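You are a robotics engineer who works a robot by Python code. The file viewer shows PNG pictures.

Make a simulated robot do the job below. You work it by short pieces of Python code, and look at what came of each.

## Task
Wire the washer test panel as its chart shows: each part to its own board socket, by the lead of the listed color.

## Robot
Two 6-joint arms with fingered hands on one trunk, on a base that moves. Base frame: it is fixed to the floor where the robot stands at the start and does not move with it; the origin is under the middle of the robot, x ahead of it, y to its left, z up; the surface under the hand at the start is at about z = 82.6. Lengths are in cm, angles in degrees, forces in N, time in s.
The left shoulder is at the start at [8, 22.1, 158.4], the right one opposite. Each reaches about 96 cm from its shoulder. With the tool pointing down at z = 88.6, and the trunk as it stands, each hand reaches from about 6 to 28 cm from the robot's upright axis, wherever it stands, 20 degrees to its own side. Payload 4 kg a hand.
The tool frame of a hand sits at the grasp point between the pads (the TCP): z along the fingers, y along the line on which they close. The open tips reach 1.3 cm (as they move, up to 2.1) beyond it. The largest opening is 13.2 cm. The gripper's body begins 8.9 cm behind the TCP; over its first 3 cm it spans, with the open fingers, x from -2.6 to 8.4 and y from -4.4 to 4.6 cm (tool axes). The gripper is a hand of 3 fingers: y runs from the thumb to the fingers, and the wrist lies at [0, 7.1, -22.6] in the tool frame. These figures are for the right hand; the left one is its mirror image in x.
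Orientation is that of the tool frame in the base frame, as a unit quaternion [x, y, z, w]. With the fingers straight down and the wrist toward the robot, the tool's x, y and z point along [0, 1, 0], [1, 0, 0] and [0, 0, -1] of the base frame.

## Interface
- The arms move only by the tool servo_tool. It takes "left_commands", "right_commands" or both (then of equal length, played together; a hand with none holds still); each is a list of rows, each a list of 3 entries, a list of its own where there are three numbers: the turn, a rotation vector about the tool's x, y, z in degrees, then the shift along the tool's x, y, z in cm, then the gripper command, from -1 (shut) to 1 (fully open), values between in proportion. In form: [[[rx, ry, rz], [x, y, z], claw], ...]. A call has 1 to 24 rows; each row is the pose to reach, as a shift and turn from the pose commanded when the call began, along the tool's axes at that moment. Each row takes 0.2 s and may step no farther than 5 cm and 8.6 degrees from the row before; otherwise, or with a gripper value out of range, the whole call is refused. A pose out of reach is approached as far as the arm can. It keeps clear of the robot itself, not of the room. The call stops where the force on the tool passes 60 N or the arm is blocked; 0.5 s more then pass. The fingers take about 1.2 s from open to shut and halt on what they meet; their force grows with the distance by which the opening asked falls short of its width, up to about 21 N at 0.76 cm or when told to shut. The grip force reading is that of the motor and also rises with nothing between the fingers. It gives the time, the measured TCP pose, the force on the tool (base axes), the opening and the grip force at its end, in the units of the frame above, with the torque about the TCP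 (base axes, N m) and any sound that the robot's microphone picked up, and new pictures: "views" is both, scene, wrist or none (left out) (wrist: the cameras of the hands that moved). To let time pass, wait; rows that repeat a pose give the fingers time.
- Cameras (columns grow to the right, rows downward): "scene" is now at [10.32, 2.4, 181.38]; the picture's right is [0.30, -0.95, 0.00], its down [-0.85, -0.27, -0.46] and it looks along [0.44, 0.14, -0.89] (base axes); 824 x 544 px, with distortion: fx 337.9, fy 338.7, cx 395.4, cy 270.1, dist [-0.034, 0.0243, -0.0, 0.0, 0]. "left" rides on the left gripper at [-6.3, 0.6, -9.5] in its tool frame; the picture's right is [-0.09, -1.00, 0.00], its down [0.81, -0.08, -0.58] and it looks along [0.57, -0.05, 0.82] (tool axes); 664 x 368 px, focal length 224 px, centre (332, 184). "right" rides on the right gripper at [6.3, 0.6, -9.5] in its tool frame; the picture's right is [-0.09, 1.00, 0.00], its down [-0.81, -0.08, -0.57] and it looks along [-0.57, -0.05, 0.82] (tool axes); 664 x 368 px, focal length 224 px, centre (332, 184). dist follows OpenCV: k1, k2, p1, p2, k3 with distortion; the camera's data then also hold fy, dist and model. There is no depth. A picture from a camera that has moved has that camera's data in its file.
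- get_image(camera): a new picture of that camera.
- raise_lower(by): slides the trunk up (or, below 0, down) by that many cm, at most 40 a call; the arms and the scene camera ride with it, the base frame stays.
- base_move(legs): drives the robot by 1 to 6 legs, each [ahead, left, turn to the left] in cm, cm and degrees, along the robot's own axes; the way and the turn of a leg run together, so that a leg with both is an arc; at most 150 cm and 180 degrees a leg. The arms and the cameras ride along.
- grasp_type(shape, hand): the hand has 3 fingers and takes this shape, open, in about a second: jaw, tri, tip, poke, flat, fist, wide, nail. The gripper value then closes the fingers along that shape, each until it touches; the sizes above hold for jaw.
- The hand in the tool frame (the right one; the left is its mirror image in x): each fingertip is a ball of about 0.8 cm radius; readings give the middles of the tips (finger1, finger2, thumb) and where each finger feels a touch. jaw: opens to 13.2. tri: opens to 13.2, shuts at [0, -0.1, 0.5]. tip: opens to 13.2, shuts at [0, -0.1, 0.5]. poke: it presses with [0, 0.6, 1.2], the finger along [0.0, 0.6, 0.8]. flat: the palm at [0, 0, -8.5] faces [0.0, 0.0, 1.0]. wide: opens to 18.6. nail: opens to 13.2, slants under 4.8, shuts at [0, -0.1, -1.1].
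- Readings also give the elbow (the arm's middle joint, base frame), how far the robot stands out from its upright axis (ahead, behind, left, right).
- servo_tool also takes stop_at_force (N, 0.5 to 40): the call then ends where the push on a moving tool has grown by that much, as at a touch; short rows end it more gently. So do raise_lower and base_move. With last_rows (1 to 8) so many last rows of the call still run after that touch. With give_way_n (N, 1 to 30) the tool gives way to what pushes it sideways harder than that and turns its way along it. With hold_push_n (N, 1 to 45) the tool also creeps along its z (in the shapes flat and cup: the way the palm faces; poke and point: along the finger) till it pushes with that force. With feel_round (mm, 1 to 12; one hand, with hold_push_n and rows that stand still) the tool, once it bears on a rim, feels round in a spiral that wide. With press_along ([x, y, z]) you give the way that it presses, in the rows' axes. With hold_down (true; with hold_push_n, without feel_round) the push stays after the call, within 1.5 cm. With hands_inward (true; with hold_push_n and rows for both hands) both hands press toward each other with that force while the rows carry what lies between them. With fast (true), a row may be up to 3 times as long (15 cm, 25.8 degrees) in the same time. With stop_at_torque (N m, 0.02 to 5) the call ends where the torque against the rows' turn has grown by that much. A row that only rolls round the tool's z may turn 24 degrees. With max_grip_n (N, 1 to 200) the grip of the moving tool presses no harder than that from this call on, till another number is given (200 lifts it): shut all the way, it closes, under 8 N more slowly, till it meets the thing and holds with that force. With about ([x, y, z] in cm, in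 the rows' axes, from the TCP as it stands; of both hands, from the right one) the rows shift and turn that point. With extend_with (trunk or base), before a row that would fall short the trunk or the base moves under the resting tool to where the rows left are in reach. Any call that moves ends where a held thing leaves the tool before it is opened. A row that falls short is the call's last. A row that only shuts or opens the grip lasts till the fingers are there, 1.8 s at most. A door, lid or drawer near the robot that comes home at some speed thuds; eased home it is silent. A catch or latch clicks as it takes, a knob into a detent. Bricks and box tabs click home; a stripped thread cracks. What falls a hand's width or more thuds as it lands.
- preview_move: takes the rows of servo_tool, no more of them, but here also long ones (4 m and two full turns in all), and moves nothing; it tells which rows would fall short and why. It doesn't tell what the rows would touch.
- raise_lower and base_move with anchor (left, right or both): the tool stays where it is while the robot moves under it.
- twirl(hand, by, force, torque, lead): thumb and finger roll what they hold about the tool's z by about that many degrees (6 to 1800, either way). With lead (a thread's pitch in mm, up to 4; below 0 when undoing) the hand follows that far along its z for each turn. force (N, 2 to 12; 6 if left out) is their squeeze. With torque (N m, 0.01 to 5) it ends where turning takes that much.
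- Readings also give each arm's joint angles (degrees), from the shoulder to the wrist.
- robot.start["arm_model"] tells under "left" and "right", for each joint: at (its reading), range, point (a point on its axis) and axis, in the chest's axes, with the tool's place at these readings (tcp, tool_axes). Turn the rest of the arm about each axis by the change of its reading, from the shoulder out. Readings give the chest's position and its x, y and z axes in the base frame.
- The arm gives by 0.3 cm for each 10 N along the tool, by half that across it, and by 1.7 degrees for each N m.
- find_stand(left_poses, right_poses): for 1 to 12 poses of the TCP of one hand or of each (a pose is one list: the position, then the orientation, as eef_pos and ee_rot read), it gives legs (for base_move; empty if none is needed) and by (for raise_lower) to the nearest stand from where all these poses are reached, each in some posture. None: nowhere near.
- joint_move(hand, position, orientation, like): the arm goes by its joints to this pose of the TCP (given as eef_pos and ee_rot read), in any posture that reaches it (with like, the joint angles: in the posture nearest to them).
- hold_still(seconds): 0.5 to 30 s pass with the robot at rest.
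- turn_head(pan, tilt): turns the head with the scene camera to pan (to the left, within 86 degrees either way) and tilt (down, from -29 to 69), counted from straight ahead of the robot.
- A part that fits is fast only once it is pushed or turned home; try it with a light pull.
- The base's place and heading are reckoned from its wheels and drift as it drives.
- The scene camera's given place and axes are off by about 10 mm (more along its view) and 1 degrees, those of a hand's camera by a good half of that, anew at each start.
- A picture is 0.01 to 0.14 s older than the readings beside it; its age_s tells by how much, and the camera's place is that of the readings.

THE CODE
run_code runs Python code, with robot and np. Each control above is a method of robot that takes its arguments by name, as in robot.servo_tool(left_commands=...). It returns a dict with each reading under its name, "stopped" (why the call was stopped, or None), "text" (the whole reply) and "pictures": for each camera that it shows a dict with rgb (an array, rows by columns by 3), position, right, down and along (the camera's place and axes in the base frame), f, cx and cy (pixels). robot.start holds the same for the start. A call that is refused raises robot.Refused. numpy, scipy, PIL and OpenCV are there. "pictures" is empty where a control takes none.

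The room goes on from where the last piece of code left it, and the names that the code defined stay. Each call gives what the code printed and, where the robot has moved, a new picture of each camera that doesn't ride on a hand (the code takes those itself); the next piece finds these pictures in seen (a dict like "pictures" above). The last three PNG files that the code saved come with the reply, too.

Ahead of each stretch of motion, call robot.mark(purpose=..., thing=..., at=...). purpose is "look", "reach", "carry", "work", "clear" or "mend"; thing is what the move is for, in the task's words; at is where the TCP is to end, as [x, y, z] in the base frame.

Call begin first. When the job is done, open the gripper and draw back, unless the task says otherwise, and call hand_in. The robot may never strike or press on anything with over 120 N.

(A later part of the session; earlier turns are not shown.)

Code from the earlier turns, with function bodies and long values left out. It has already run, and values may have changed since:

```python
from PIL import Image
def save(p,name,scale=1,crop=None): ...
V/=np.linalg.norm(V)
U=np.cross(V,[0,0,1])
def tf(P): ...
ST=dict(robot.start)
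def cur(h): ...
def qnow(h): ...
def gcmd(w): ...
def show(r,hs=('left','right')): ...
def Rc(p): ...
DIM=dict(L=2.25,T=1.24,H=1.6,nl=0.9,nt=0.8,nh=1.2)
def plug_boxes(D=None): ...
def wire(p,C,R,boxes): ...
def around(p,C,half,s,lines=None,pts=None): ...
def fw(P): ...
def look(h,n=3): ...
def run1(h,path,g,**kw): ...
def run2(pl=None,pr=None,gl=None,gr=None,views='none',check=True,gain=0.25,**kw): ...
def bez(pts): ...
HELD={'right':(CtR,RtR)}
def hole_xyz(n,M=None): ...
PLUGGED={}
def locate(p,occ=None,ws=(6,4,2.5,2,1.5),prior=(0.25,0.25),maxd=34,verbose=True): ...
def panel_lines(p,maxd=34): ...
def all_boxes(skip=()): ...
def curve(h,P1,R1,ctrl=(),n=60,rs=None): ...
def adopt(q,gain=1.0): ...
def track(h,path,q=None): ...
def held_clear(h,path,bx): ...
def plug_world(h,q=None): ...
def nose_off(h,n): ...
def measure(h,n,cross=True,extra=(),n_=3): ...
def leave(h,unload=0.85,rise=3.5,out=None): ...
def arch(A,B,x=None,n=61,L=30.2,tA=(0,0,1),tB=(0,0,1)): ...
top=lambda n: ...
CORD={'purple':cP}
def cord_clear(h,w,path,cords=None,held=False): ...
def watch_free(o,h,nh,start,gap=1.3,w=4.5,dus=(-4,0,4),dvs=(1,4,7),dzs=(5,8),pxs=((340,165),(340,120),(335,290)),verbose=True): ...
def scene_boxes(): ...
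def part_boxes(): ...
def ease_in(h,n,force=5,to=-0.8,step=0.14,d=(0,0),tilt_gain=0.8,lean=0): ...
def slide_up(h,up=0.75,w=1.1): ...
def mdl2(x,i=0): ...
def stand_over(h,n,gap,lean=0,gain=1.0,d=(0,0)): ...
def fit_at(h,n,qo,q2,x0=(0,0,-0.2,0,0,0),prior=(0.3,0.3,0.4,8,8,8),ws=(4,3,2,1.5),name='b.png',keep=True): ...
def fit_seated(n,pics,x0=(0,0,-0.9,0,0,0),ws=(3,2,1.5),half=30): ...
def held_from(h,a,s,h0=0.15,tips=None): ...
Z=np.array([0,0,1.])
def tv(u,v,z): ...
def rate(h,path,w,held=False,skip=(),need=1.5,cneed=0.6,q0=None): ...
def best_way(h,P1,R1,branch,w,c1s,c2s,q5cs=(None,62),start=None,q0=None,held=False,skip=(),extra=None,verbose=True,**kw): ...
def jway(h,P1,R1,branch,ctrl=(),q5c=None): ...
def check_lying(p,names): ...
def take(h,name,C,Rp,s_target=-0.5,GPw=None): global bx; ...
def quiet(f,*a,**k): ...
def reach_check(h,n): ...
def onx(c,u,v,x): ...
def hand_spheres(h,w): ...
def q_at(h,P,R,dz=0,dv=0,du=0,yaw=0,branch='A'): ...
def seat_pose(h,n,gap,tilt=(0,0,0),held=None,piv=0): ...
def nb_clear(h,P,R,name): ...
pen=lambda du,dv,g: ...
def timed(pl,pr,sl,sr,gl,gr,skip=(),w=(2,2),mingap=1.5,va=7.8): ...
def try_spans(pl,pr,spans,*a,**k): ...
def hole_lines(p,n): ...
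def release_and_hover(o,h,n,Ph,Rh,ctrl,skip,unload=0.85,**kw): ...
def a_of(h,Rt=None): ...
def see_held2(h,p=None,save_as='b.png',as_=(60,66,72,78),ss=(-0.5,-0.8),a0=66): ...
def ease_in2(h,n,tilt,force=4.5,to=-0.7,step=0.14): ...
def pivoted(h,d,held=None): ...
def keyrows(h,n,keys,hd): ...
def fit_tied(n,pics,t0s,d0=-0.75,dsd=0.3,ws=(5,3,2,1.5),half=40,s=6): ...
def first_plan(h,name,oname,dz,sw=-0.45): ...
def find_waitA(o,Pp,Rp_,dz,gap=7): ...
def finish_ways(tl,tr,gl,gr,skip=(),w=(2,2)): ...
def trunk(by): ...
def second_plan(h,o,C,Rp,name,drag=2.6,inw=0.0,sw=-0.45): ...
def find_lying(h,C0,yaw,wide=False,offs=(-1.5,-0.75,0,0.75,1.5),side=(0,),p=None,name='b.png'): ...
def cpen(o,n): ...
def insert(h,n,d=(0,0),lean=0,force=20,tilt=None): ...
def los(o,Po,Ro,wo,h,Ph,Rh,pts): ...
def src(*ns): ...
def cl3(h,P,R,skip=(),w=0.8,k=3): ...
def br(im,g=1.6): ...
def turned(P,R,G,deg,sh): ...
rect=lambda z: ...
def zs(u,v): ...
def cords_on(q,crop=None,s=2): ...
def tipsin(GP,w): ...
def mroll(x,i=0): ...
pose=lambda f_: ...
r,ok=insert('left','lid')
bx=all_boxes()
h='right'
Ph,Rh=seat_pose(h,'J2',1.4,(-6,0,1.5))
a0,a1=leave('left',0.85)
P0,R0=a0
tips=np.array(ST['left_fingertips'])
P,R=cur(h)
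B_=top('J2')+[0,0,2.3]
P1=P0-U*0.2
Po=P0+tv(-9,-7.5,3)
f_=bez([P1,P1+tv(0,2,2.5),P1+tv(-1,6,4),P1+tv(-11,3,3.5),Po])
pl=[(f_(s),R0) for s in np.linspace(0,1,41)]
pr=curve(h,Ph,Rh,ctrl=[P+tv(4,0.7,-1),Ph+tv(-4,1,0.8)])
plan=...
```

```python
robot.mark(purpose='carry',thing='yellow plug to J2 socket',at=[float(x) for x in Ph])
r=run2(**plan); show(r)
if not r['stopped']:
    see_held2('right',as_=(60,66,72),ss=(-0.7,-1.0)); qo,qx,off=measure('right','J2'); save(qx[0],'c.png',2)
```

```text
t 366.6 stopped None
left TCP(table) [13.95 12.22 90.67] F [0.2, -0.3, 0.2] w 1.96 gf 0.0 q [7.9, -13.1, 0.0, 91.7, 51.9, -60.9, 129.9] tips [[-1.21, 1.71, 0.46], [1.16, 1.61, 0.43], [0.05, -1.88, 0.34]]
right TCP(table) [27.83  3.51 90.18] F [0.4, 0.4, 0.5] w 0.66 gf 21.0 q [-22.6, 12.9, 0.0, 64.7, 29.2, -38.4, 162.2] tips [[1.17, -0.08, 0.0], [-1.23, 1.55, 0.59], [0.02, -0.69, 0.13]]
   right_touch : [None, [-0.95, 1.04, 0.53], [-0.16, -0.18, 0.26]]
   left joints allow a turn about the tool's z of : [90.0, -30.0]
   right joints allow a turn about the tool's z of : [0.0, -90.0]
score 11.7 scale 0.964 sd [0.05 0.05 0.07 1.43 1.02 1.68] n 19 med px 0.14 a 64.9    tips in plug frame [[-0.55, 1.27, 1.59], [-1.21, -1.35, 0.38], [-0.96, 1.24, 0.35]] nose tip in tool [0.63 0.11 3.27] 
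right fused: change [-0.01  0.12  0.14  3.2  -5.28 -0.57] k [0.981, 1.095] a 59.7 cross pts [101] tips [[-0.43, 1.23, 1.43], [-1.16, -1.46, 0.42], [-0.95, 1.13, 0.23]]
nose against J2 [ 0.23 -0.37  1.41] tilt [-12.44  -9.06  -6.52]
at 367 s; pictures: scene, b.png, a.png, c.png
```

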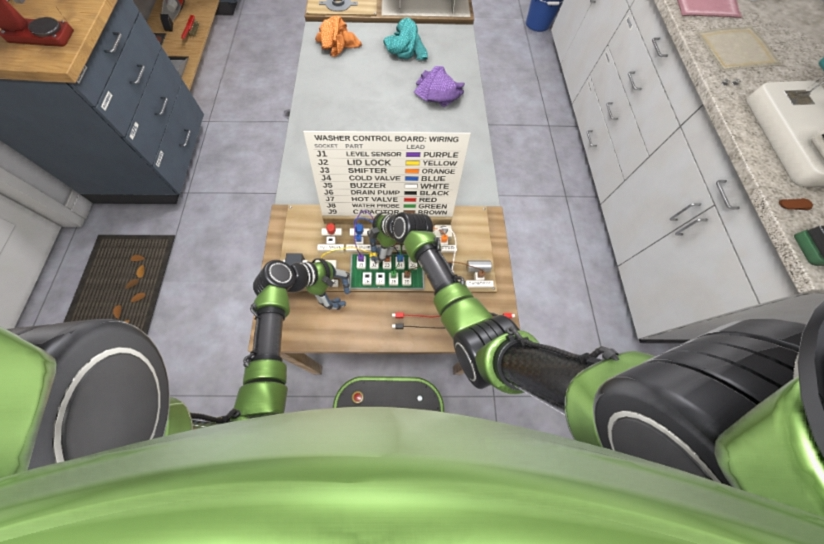

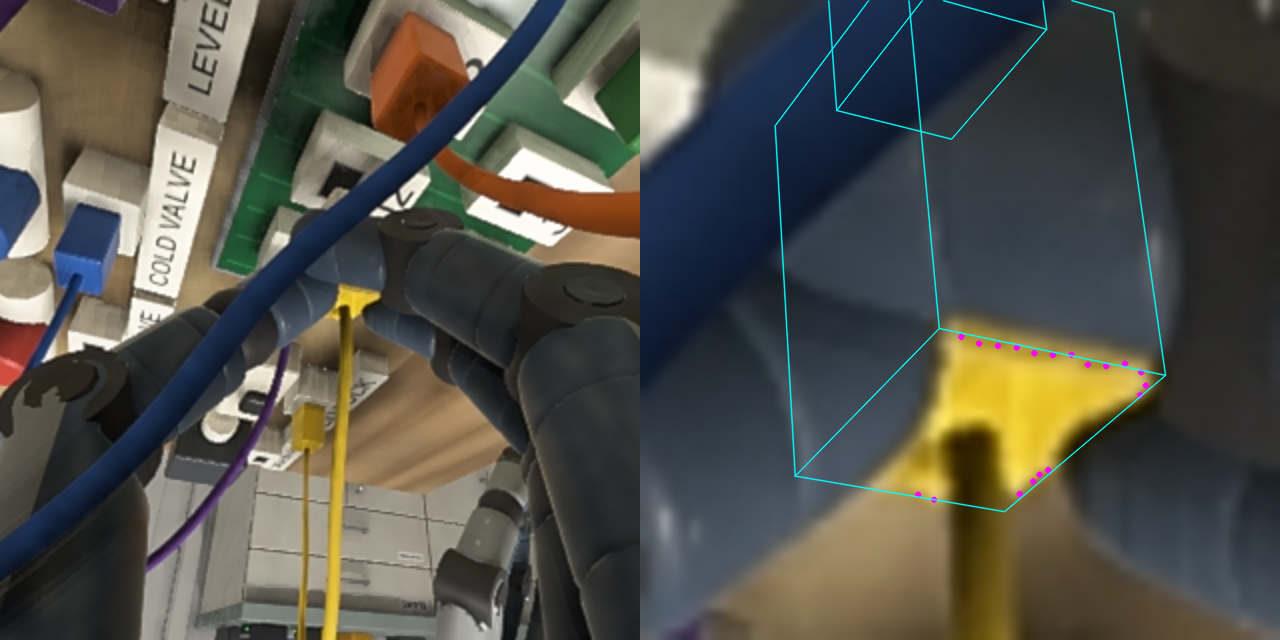

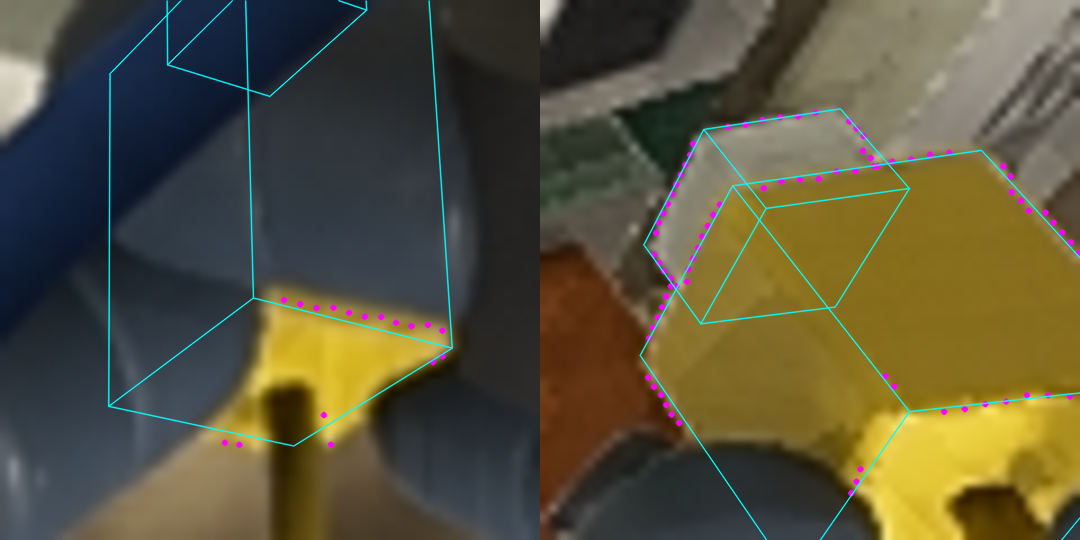

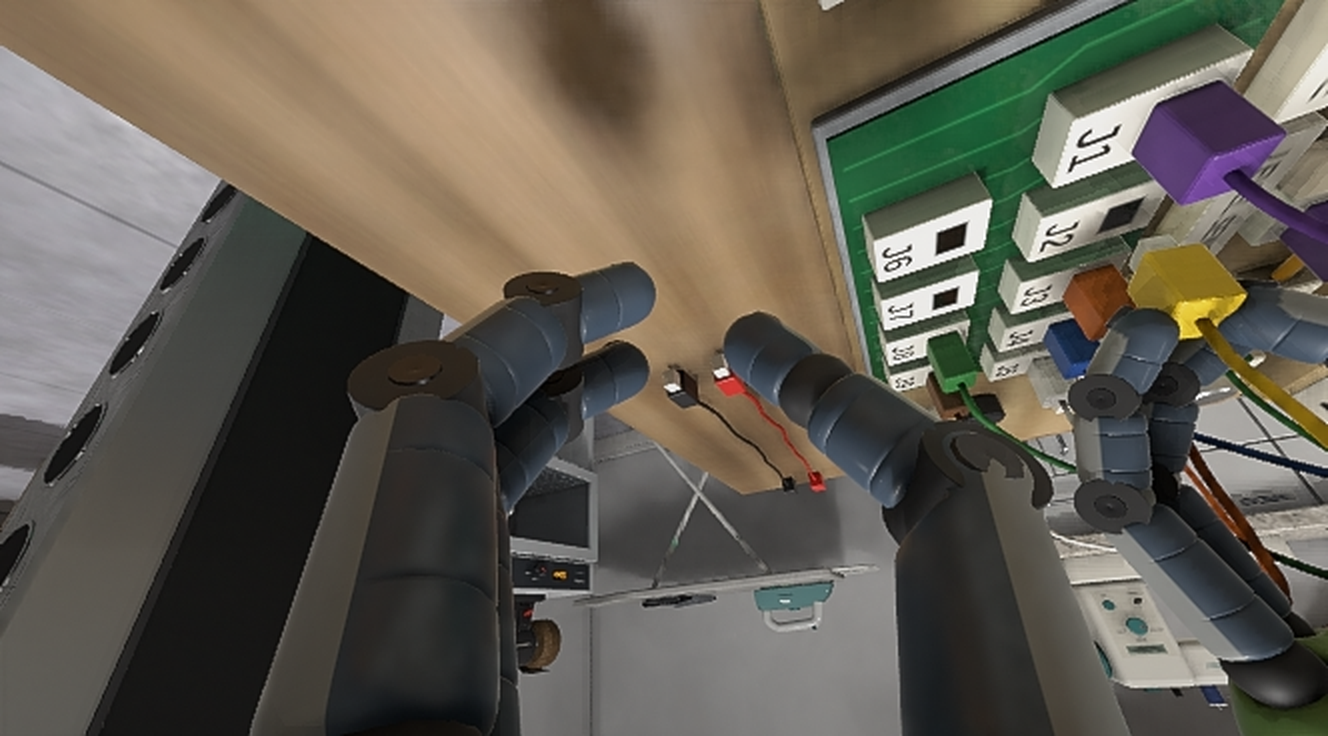

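```python
qo=adopt(locate(look('right',5),verbose=True)); q2=adopt(locate(look('left',5),verbose=True))
for x0 in((0.23,-0.37,1.41,-12,-9,-6.5),(0.2,-0.1,1.4,-8,-8,-3)):
    x=fit_at('right','J2',qo,q2,x0=x0,keep=False,ws=(3,2,1.5,1.5))
print(ST['right_fingertips'])
C_,Rw_=plug_world('right'); Image.fromarray(np.hstack([around(q2,C_,60,5,wire(q2,C_,Rw_,plug_boxes(DIM))+panel_lines(q2)),around(q2,C_,60,5)])).save('a.png')
```

```text
located: shift [0.01 0.01 0.01] turn [0.03 0.02 0.04] n 123 med px 0.19 sd [0.03 0.03 0.01]
located: shift [ 0.02  0.01 -0.03] turn [-0.08 -0.01  0.04] n 189 med px 0.25 sd [0.03 0.05 0.05]
nose, tilt [  0.22  -0.36   1.42 -12.72  -8.47  -5.84] med 0.22 95 tips [[-0.42, 1.2, 1.46], [-1.14, -1.48, 0.42], [-0.95, 1.11, 0.27]]
nose, tilt [  0.22  -0.36   1.42 -12.72  -8.45  -5.78] med 0.22 95 tips [[-0.42, 1.2, 1.46], [-1.14, -1.48, 0.42], [-0.95, 1.11, 0.27]]
[[1.17, -0.08, 0.0], [-1.23, 1.55, 0.59], [0.02, -0.69, 0.13]]
at 367 s; pictures: b.png, a.png
```

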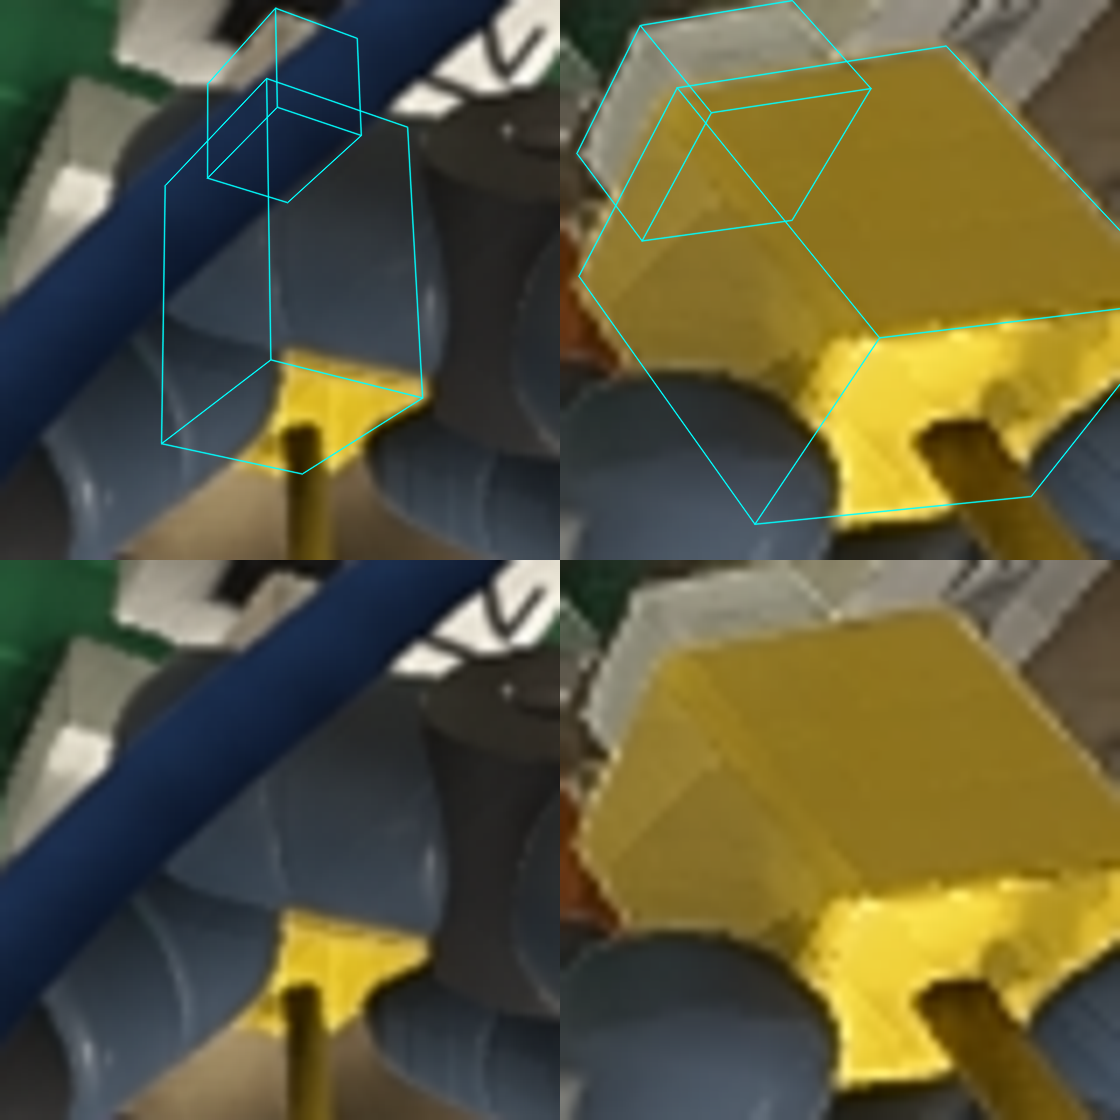

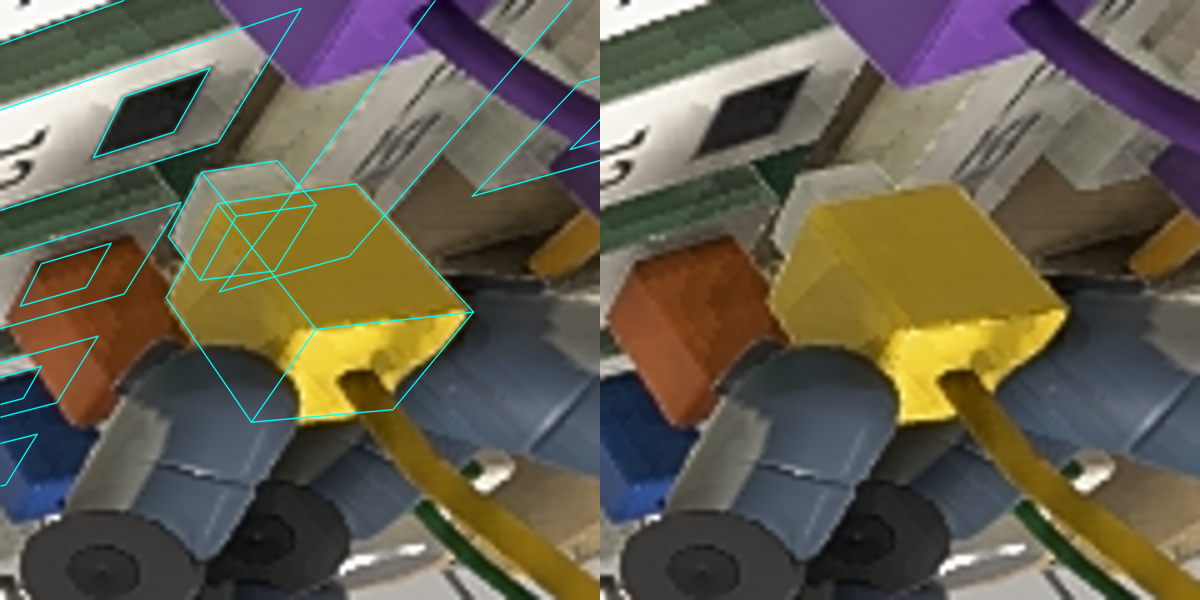

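```python
x=fit_at('right','J2',qo,q2,x0=tuple(x),keep=True,ws=(1.5,),name=None); h='right'; hd=HELD[h]; print(a_of(h))
for t,ln,yw,pv,g in((-6,0,0,0,0.4),(-6,0,0,0,-0.25),(-6,0,0,0,-0.45),(-6,-2,0,0,-0.45),(-7,-2,0,0,-0.45),(-3,0,0,10,-0.85),(-3,0,0,14,-0.85),(-3,-2,0,14,-0.85),(-3,0,0,18,-0.85),(-4,0,0,12,-0.85)):
    P,R=seat_pose(h,'J2',g,(t,ln,yw),pivoted(h,pv,hd)); q=q_at(h,P,R); print(t,ln,yw,pv,g,nb_clear(h,P,R,'plJ3'),None if q is None else q.round(),cl3(h,P,R,skip=('J2','plJ3'),k=2),cord_clear(h,0.8,[(P,R)])[0][:2])
```

```text
nose, tilt [  0.22  -0.36   1.42 -12.72  -8.47  -5.82] med 0.22 95 tips [[-0.42, 1.2, 1.46], [-1.14, -1.48, 0.42], [-0.95, 1.11, 0.27]]
59.55733586223692
-6 0 0 0 0.4 0.97 [-18.  22.   0.  48.  48. -44. 146.] [('plJ1', 2.45), ('J3', 2.58)] (-0.5, 'green')
-6 0 0 0 -0.25 0.45 [-18.  23.   0.  46.  49. -43. 144.] [('J3', 2.01), ('plJ1', 2.3)] (-0.6, 'green')
-6 0 0 0 -0.45 0.29 [-18.  23.   0.  45.  49. -43. 144.] [('J3', 1.84), ('plJ1', 2.27)] (-0.8, 'green')
-6 -2 0 0 -0.45 0.3 [-18.  21.   0.  48.  49. -42. 143.] [('J3', 1.88), ('plJ1', 2.26)] (-0.7, 'blue')
-7 -2 0 0 -0.45 0.37 [-19.  21.   0.  48.  47. -42. 145.] [('J3', 1.92), ('plJ1', 2.21)] (-0.8, 'blue')
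-3 0 0 10 -0.85 0.15 [-21.  23.   0.  46.  37. -42. 153.] [('J3', 1.51), ('plJ1', 2.42)] (-1.3, 'blue')
-3 0 0 14 -0.85 0.31 [-22.  24.   0.  46.  30. -43. 158.] [('J3', 1.57), ('plJ1', 2.41)] (-1.9, 'blue')
-3 -2 0 14 -0.85 0.32 [-23.  22.   0.  49.  30. -42. 158.] [('J3', 1.61), ('plJ1', 2.38)] (-2.1, 'blue')
-3 0 0 18 -0.85 0.43 [-24.  25.   0.  46.  24. -43. 163.] [('J3', 1.64), ('plJ1', 2.39)] (-2.5, 'blue')
-4 0 0 12 -0.85 0.31 [-22.  24.   0.  46.  32. -42. 157.] [('J3', 1.59), ('plJ1', 2.36)] (-1.8, 'blue')
at 367 s; pictures: none, as the robot has not moved
```

```python
robot.mark(purpose='work',thing='yellow plug into J2 socket',at=[float(x) for x in seat_pose(h,'J2',-0.85,(-3,0,0),pivoted(h,14,hd))[0]])
path=[]; C_,Rw_=plug_world(h)
for f_ in(0.25,0.55,0.85,1):
    t=np.array(x[3:])*(1-f_)+np.array([-5.5,-1,0])*f_; P,R=seat_pose(h,'J2',1.42*(1-f_)+0.5*f_,tuple(t)); path.append((P+tv(x[0],x[1],0)*(1-f_),R))
r=run1(h,path,-1,stop_at_force=5); print(r['stopped'],r['right_contact_force'],r['right_fingertips'])
qo=adopt(locate(look('right',5),verbose=True)); q2=adopt(locate(look('left',5),verbose=False)); o_=nose_off(h,'J2')
x=fit_at('right','J2',qo,q2,x0=tuple(o_)+(-5.5,-1,0),ws=(4,3,2,1.5,1.5))
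```

```text
None [-0.1, -1.0, -0.3] [[1.17, -0.08, 0.0], [-1.23, 1.55, 0.59], [0.02, -0.69, 0.13]]
located: shift [-0.07 -0.09  0.01] turn [ 0.   -0.26  0.1 ] n 172 med px 0.32 sd [0.02 0.03 0.01]
nose against J2 [-0.02 -0.11  0.5 ] tilt [-5.47 -1.06 -0.27]
nose, tilt [-0.02 -0.13  0.49 -5.87 -2.52 -0.8 ] med 0.23 111 tips [[-0.39, 1.28, 1.45], [-1.18, -1.4, 0.44], [-0.92, 1.19, 0.25]]
at 368 s; pictures: scene, b.png
```

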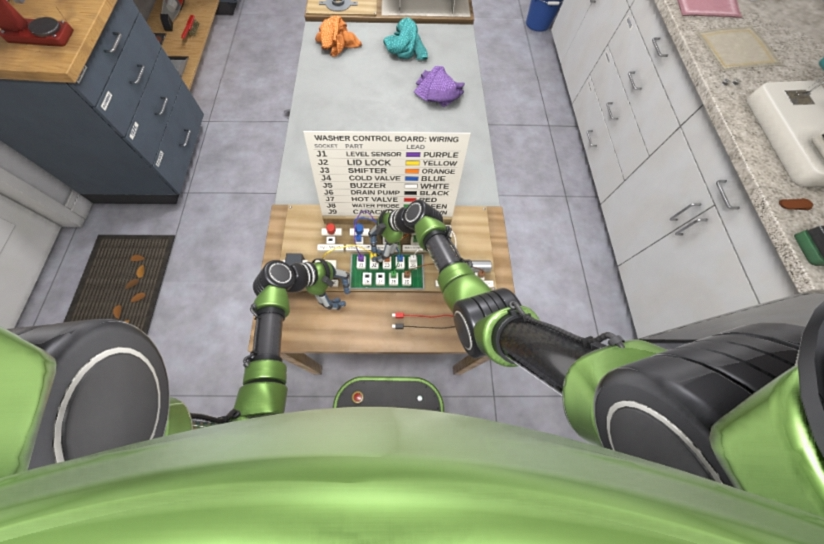

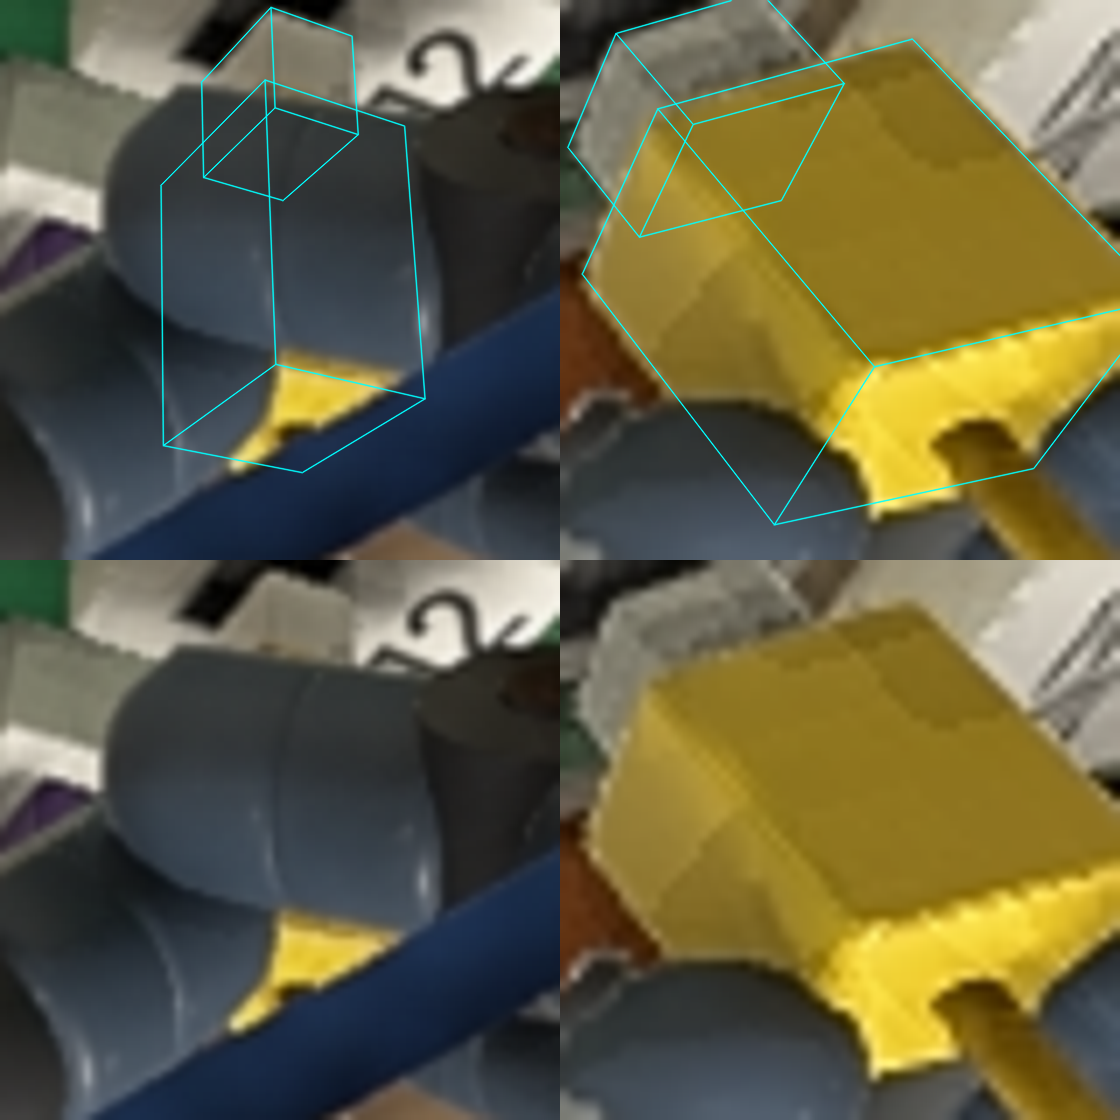

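```python
r=ease_in2(h,'J2',(-6,-1,0),force=6,to=-0.75)
qo=adopt(locate(look('right',5),verbose=True)); q2=adopt(locate(look('left',5),verbose=False)); o_=nose_off(h,'J2')
x=fit_at('right','J2',qo,q2,x0=tuple(o_)+(-6,-1,0),ws=(4,3,2,1.5,1.5)); print(r['right_fingertips'],nb_clear(h,*cur(h),'plJ3'))
```

```text
rows 10 | stopped in row 9 (righ F [-1.2, -0.5, -0.7] heard None touch [None, [-0.93, 1.16, 0.51], [0.06, -0.19, 0.22]]
located: shift [-0.06  0.04  0.09] turn [ 0.25 -0.22  0.1 ] n 136 med px 0.25 sd [0.02 0.03 0.01]
nose against J2 [ 0.07  0.11 -0.31] tilt [-6.07 -1.03  0.29]
nose, tilt [-0.08  0.06 -0.26 -6.22  2.98  2.7 ] med 0.2 99 tips [[-0.42, 1.19, 1.46], [-1.03, -1.48, 0.34], [-0.95, 1.13, 0.27]]
[[1.17, -0.08, 0.0], [-1.23, 1.55, 0.59], [0.02, -0.69, 0.13]] 0.46
at 370 s; pictures: scene, b.png
```

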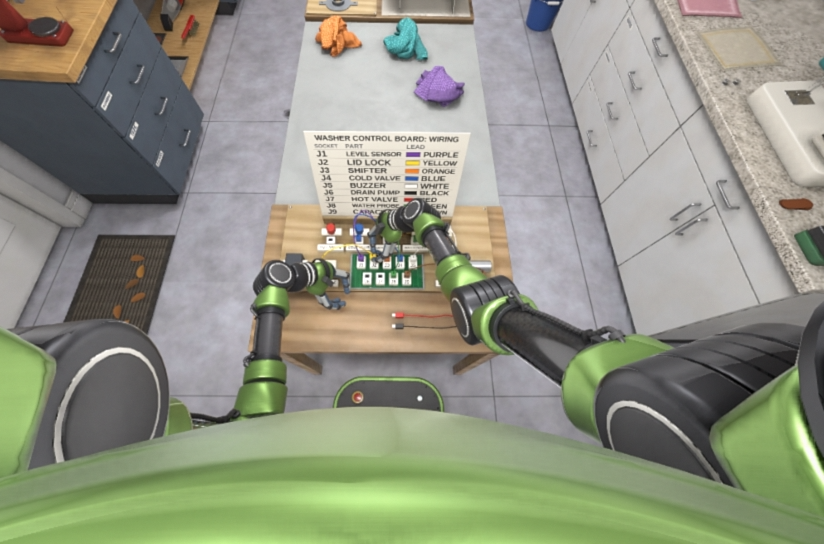

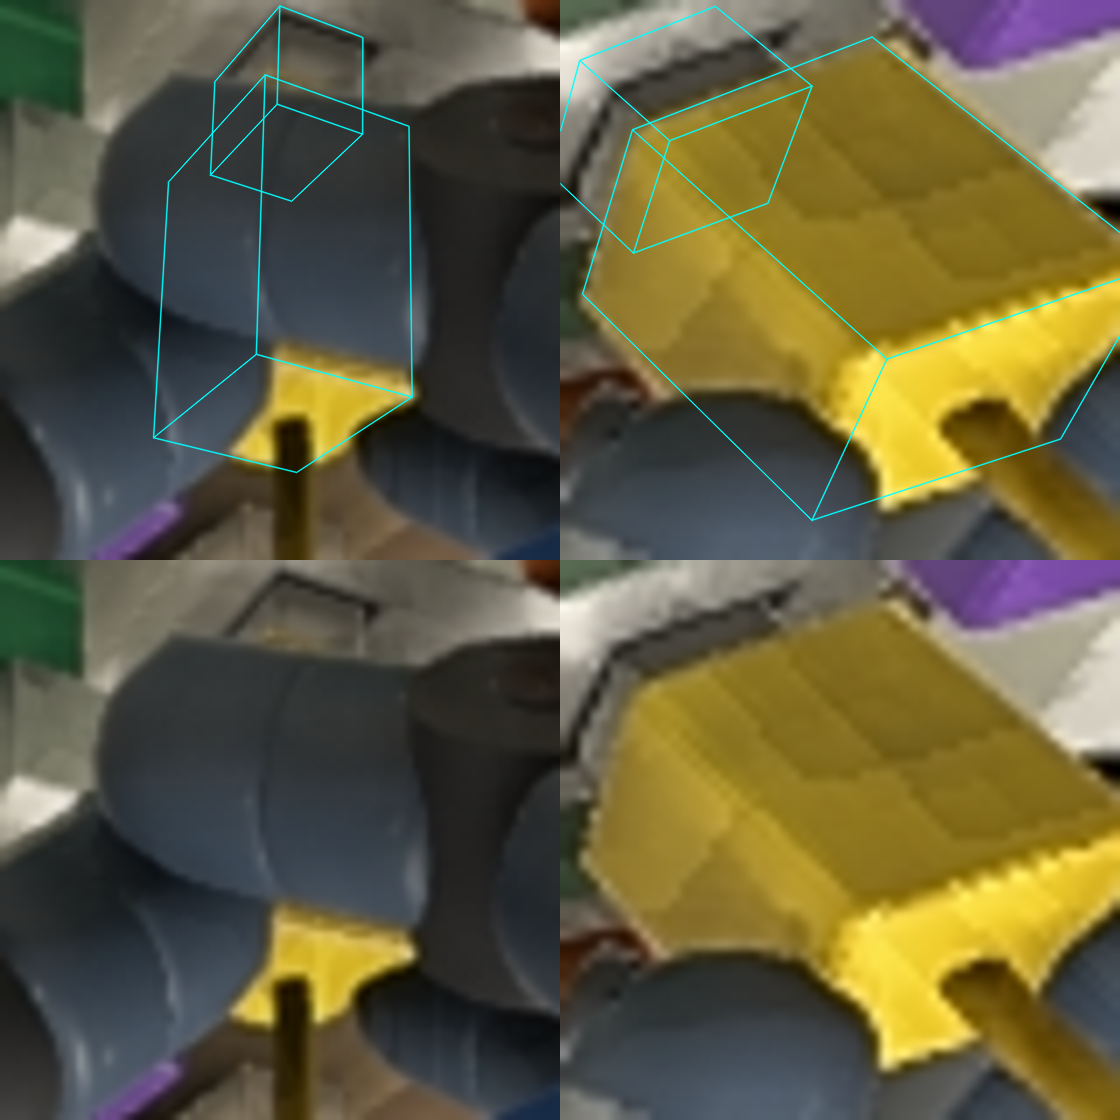

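```python
hd=HELD[h]; rows=keyrows(h,'J2',[(0,-0.26,-6.2,0,3,2.7,0.06),(2,-0.58,-6,4,2,2,0.03),(6,-0.75,-3,16,0.5,1,-0.1)],hd)
rows=[(P_-U*0.05,R_) for P_,R_ in rows]
print([nb_clear(h,P_+Z*0.2,R_,'plJ3') for P_,R_ in rows],q_at(h,*rows[-1]))
r=run1(h,rows,-1,stop_at_force=14,gain=0.0)
print((r['stopped'] or '')[:22],'F',r[h+'_contact_force'],'heard',r.get('heard'),'tips',r[h+'_fingertips'],'touch',r.get(h+'_touch'),qnow(h))
p=look('right',4); qo=locate(p,verbose=True); q2=locate(look('left',4),verbose=False)
x=fit_at('right','J2',qo,q2,x0=(0,0,-0.45,-3,0.5,1),keep=False,ws=(5,3,2,1.5)); print(nb_clear(h,*qo['tcp'],'plJ3'))
```

```text
[0.55, 0.49, 0.5, 0.5, 0.49, 0.48] [-23.16  21.82   0.    49.91  26.98 -41.66 160.48]
 F [-1.0, 2.6, 6.6] heard None tips [[1.17, -0.08, 0.0], [-1.23, 1.55, 0.59], [0.02, -0.69, 0.13]] touch [None, [-0.89, 1.04, 0.47], [-0.13, -0.16, 0.21]] [-23.17  21.6    0.    50.52  26.45 -42.33 161.05]
located: shift [0.06 0.1  0.34] turn [-0.35 -0.24 -0.06] n 73 med px 0.25 sd [0.04 0.04 0.02]
nose, tilt [-0.15  0.21 -0.32 -0.61  4.18  3.38] med 0.23 100 tips [[-0.47, 1.06, 1.81], [-0.52, -1.57, 0.44], [-0.59, 1.04, 0.51]]
0.34
at 372 s; pictures: scene, b.png
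```

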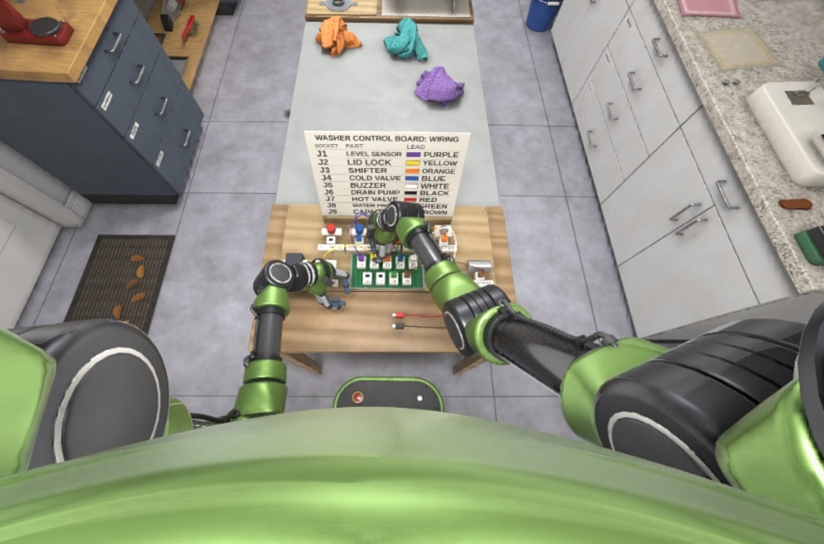

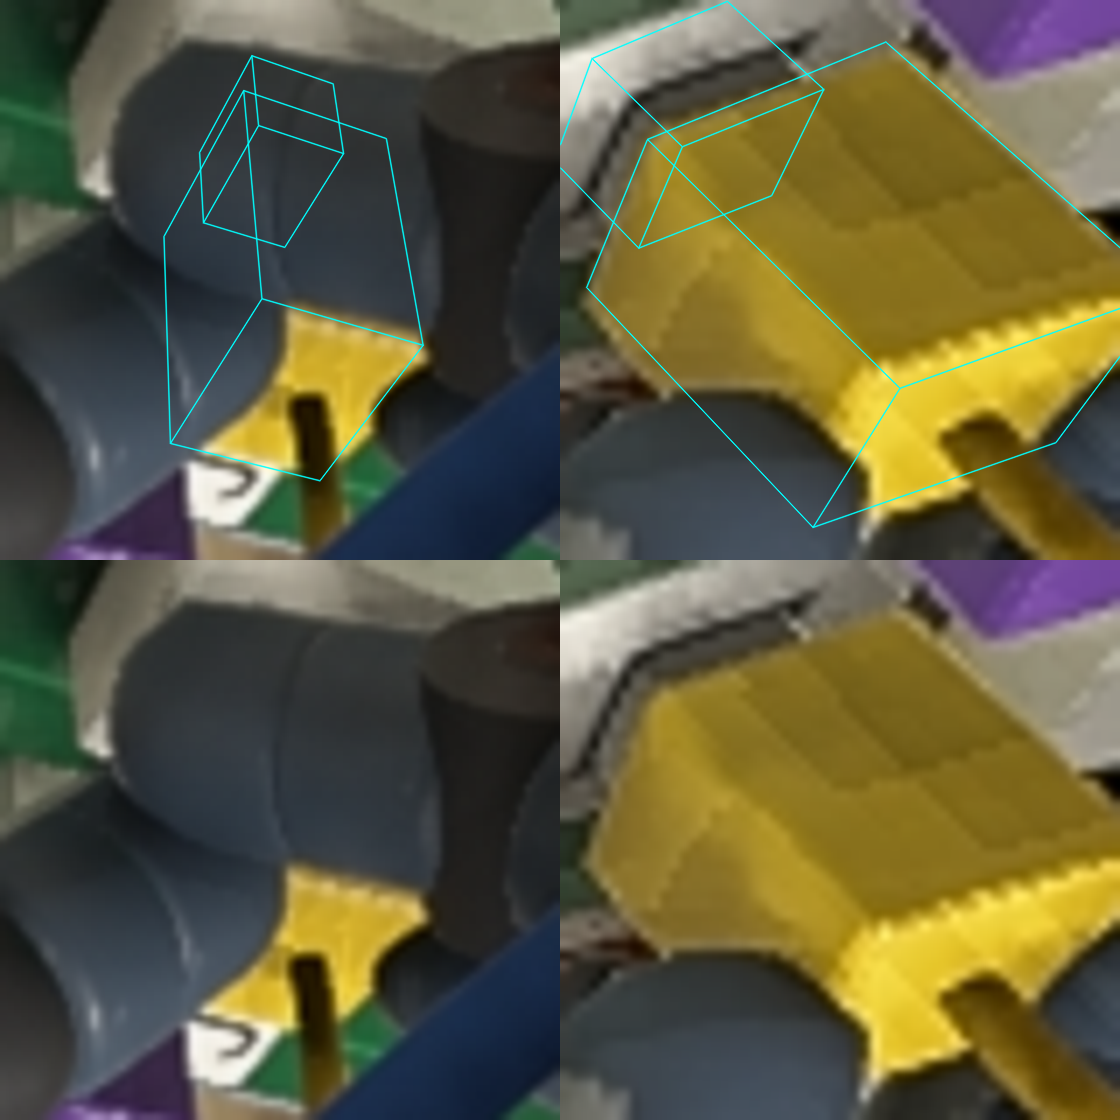

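```python
P,R=cur(h); path=[(P-Z*0.9*i/6+V*0.1*min(1,i/3),R) for i in range(1,7)]
print(nb_clear(h,P+V*0.15-Z*0.21,R,'plJ3'))
r=run1(h,path,-1,stop_at_force=15,gain=0.0)
print((r['stopped'] or '')[:22],'F',r[h+'_contact_force'],'heard',r.get('heard'),'tips',r[h+'_fingertips'],'touch',r.get(h+'_touch'),qnow(h))
q2=locate(look('left',4),verbose=False)
Image.fromarray(np.hstack([fit_tied(n,[q2],[(0,0,0),(-4,2,0)],half=45,s=6) for n in('J2','J3')])).save('b.png')
```

```text
0.32
 F [-1.0, 0.3, 12.6] heard snap tips [[1.17, -0.08, 0.0], [-1.23, 1.55, 0.59], [-0.04, -0.58, 0.06]] touch [None, [-0.97, 1.09, 0.51], [-0.09, -0.27, 0.15]] [-23.28  22.8    0.    46.74  27.72 -39.99 159.4 ]
J2 depth, tilt [-0.74 -6.33 -3.09 -2.53] med 0.25 77
J3 depth, tilt [ -0.64 -17.74  -9.17  -1.62] med 0.22 53
at 374 s; pictures: scene, b.png
```

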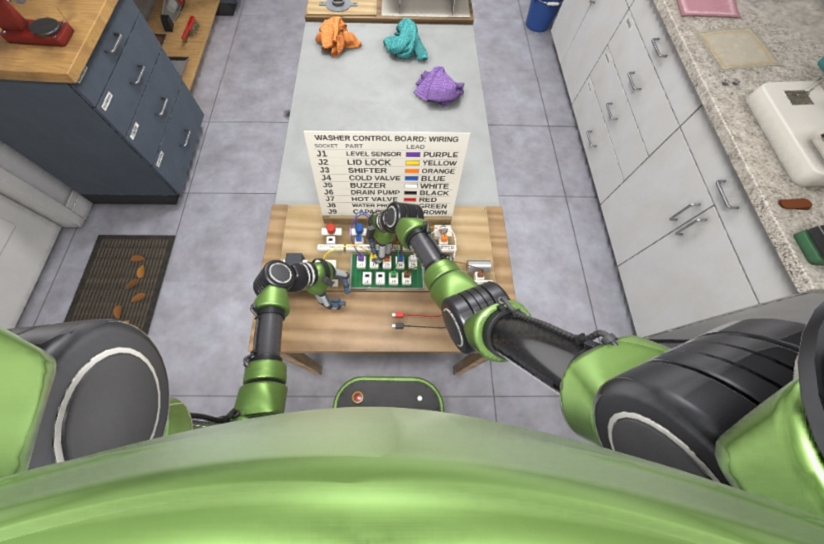

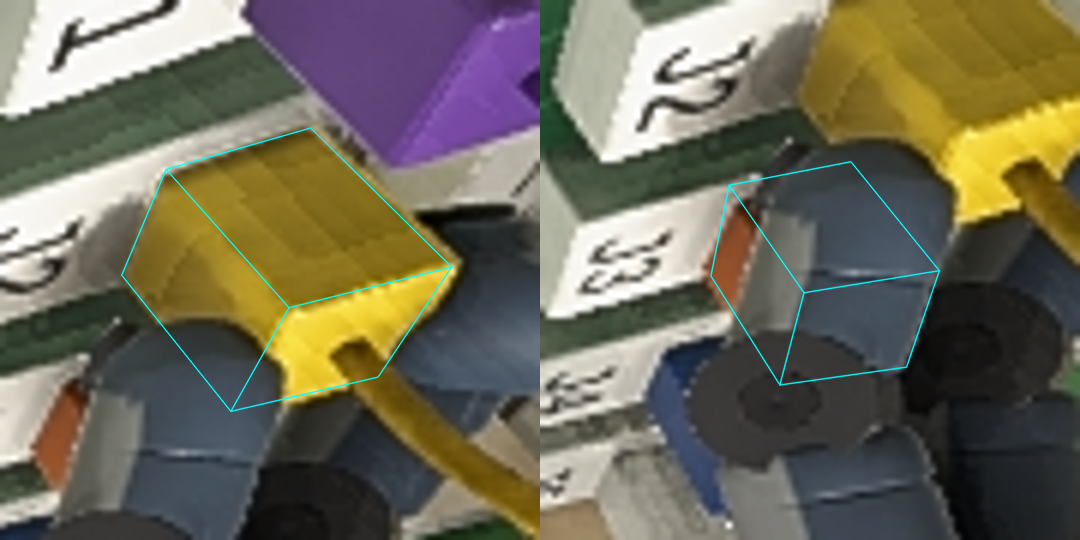

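```python
p=look('right',5); sh=Z*0.75+V*0.05; p['position']=p['position']+sh; p['tcp']=(p['tcp'][0]+sh,p['tcp'][1]); qr=locate(p,ws=(8,6,4,2.5,2,1.5),prior=(0.4,0.4),verbose=True)
Image.fromarray(np.vstack([fit_tied('J2',[q2,qr],[(0,0,0),(-4,2,0),(-6,-2,0)],half=45,s=6),fit_tied('J3',[qr],[(0,0,0)],half=90,s=3)[:, :540].repeat(2,axis=1)[:, :1080]])).save('b.png'); save(qr,'a.png',2)
```

```text
located: shift [ 0.04 -0.05 -0.06] turn [-0.26 -0.34 -0.36] n 77 med px 0.20 sd [0.03 0.04 0.02]
J2 depth, tilt [-0.75 -5.99 -1.99 -1.06] med 0.19 74
J3 depth, tilt [-0.86  2.24  0.03 -3.48] med 0.19 62
at 374 s; pictures: b.png, a.png
```

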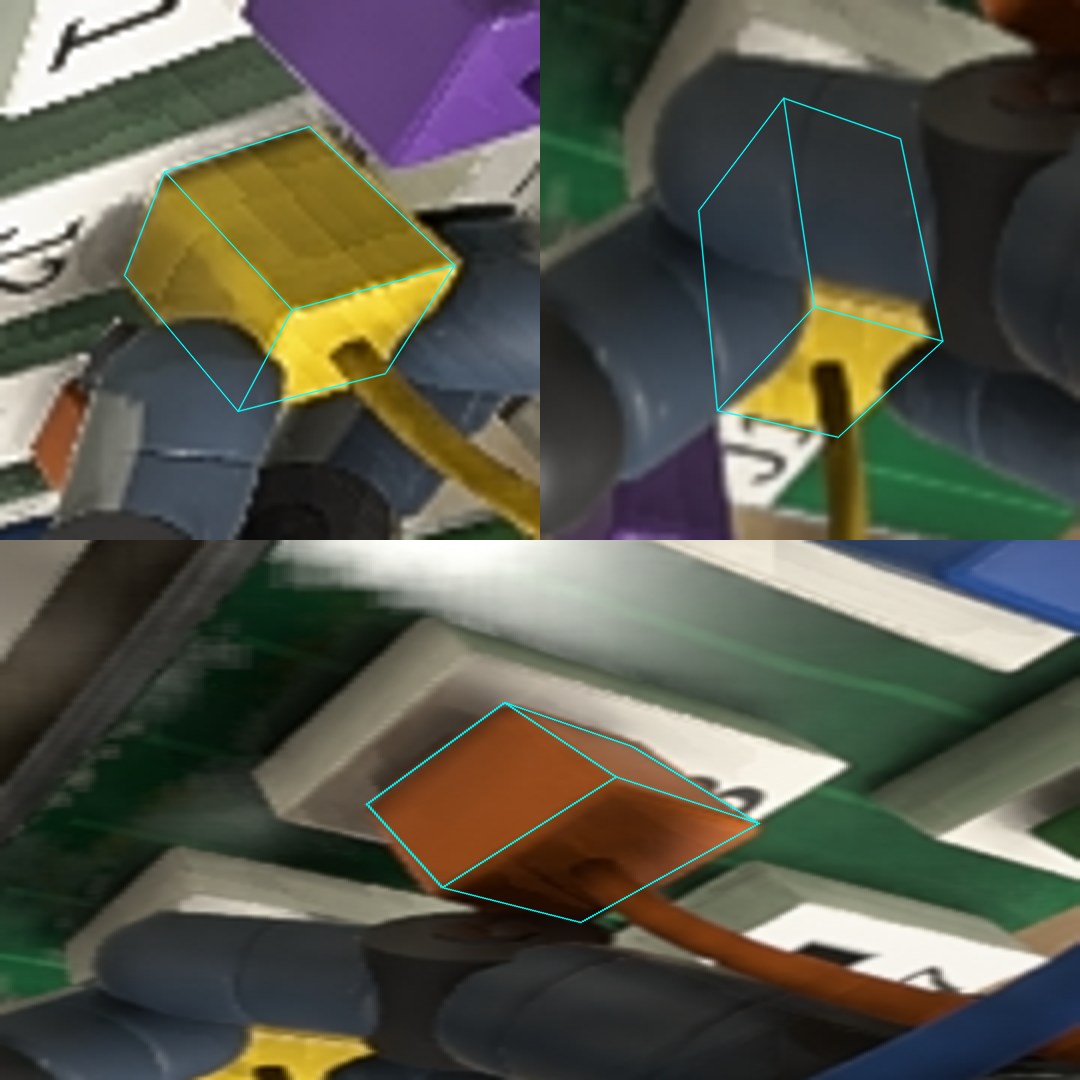

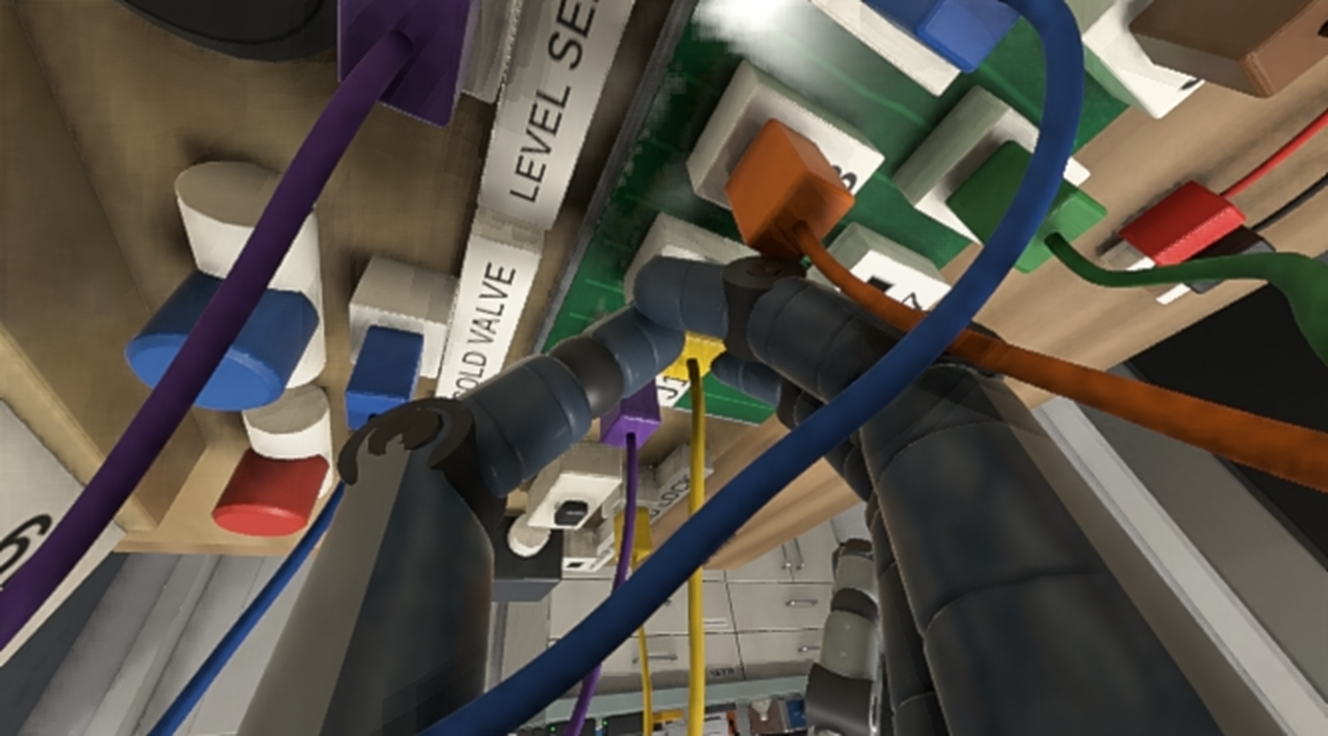

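```python
P,R=cur(h); r=run1(h,[(P-Z*0.17-V*0.05,R),(P-Z*0.34-V*0.1,R)],-1,stop_at_force=8,gain=0.0)
print((r['stopped'] or '')[:22],'F',r[h+'_contact_force'],'heard',r.get('heard'),'touch',r.get(h+'_touch'))
q2=locate(look('left',4),verbose=False); fit_tied('J2',[q2],[(0,0,0),(-4,2,0)])
P,R=cur(h); Fz=r[h+'_contact_force'][2]; un=Fz/17.
robot.mark(purpose='clear',thing='yellow plug in J2 socket',at=[float(x) for x in P+Z*2])
r=run1(h,[(P+Z*un*0.45,R),(P+Z*(un*0.8)+V*0.05,R),(P+Z*(un+0.25)+V*0.1,R),(P+Z*(un+0.6)+V*0.15,R)],-1,gain=0.0,max_grip_n=3)
print(r['stopped'],'F',r[h+'_contact_force'],'heard',r.get('heard'),'tips',r[h+'_fingertips'],'touch',r.get(h+'_touch'),r['right_gripper_force'])
qr=adopt(locate(look('right',4),verbose=True)); q2=locate(look('left',4),verbose=False)
Image.fromarray(fit_tied('J2',[q2,qr],[(0,0,0),(-4,2,0),(-6,-2,0)],half=45,s=6)).save('b.png')
PLUGGED['J2']='yellow'; bx=all_boxes(); print(cl3(h,*cur(h),w=1.9))
```

```text
!! pose off right [0.13 0.08 0.9 ]
 F [-2.9, 0.1, 18.2] heard None touch [[1.82, 2.01, -0.53], [-0.9, 1.09, 0.54], [0.05, -0.2, 0.12]]
J2 depth, tilt [-0.81 -3.28 -1.17 -0.95] med 0.3 81
!! pose off right [-0.29 -0.12 -0.76]
None F [-0.9, -1.3, 0.0] heard None tips [[1.13, 0.82, 0.42], [-1.19, 1.14, 0.61], [-0.01, -1.18, 0.36]] touch [None, [-0.78, 0.79, 0.82], [-0.3, -0.48, 0.72]] 3.0
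located: shift [-0.05  0.02  0.04] turn [ 0.07 -0.27  0.07] n 74 med px 0.18 sd [0.03 0.03 0.02]
J2 depth, tilt [-0.8  -4.07 -0.11  1.25] med 0.17 102
[('plJ3', -0.04), ('plJ2', 0.45), ('J3', 1.6)]
at 376 s; pictures: scene, b.png
```

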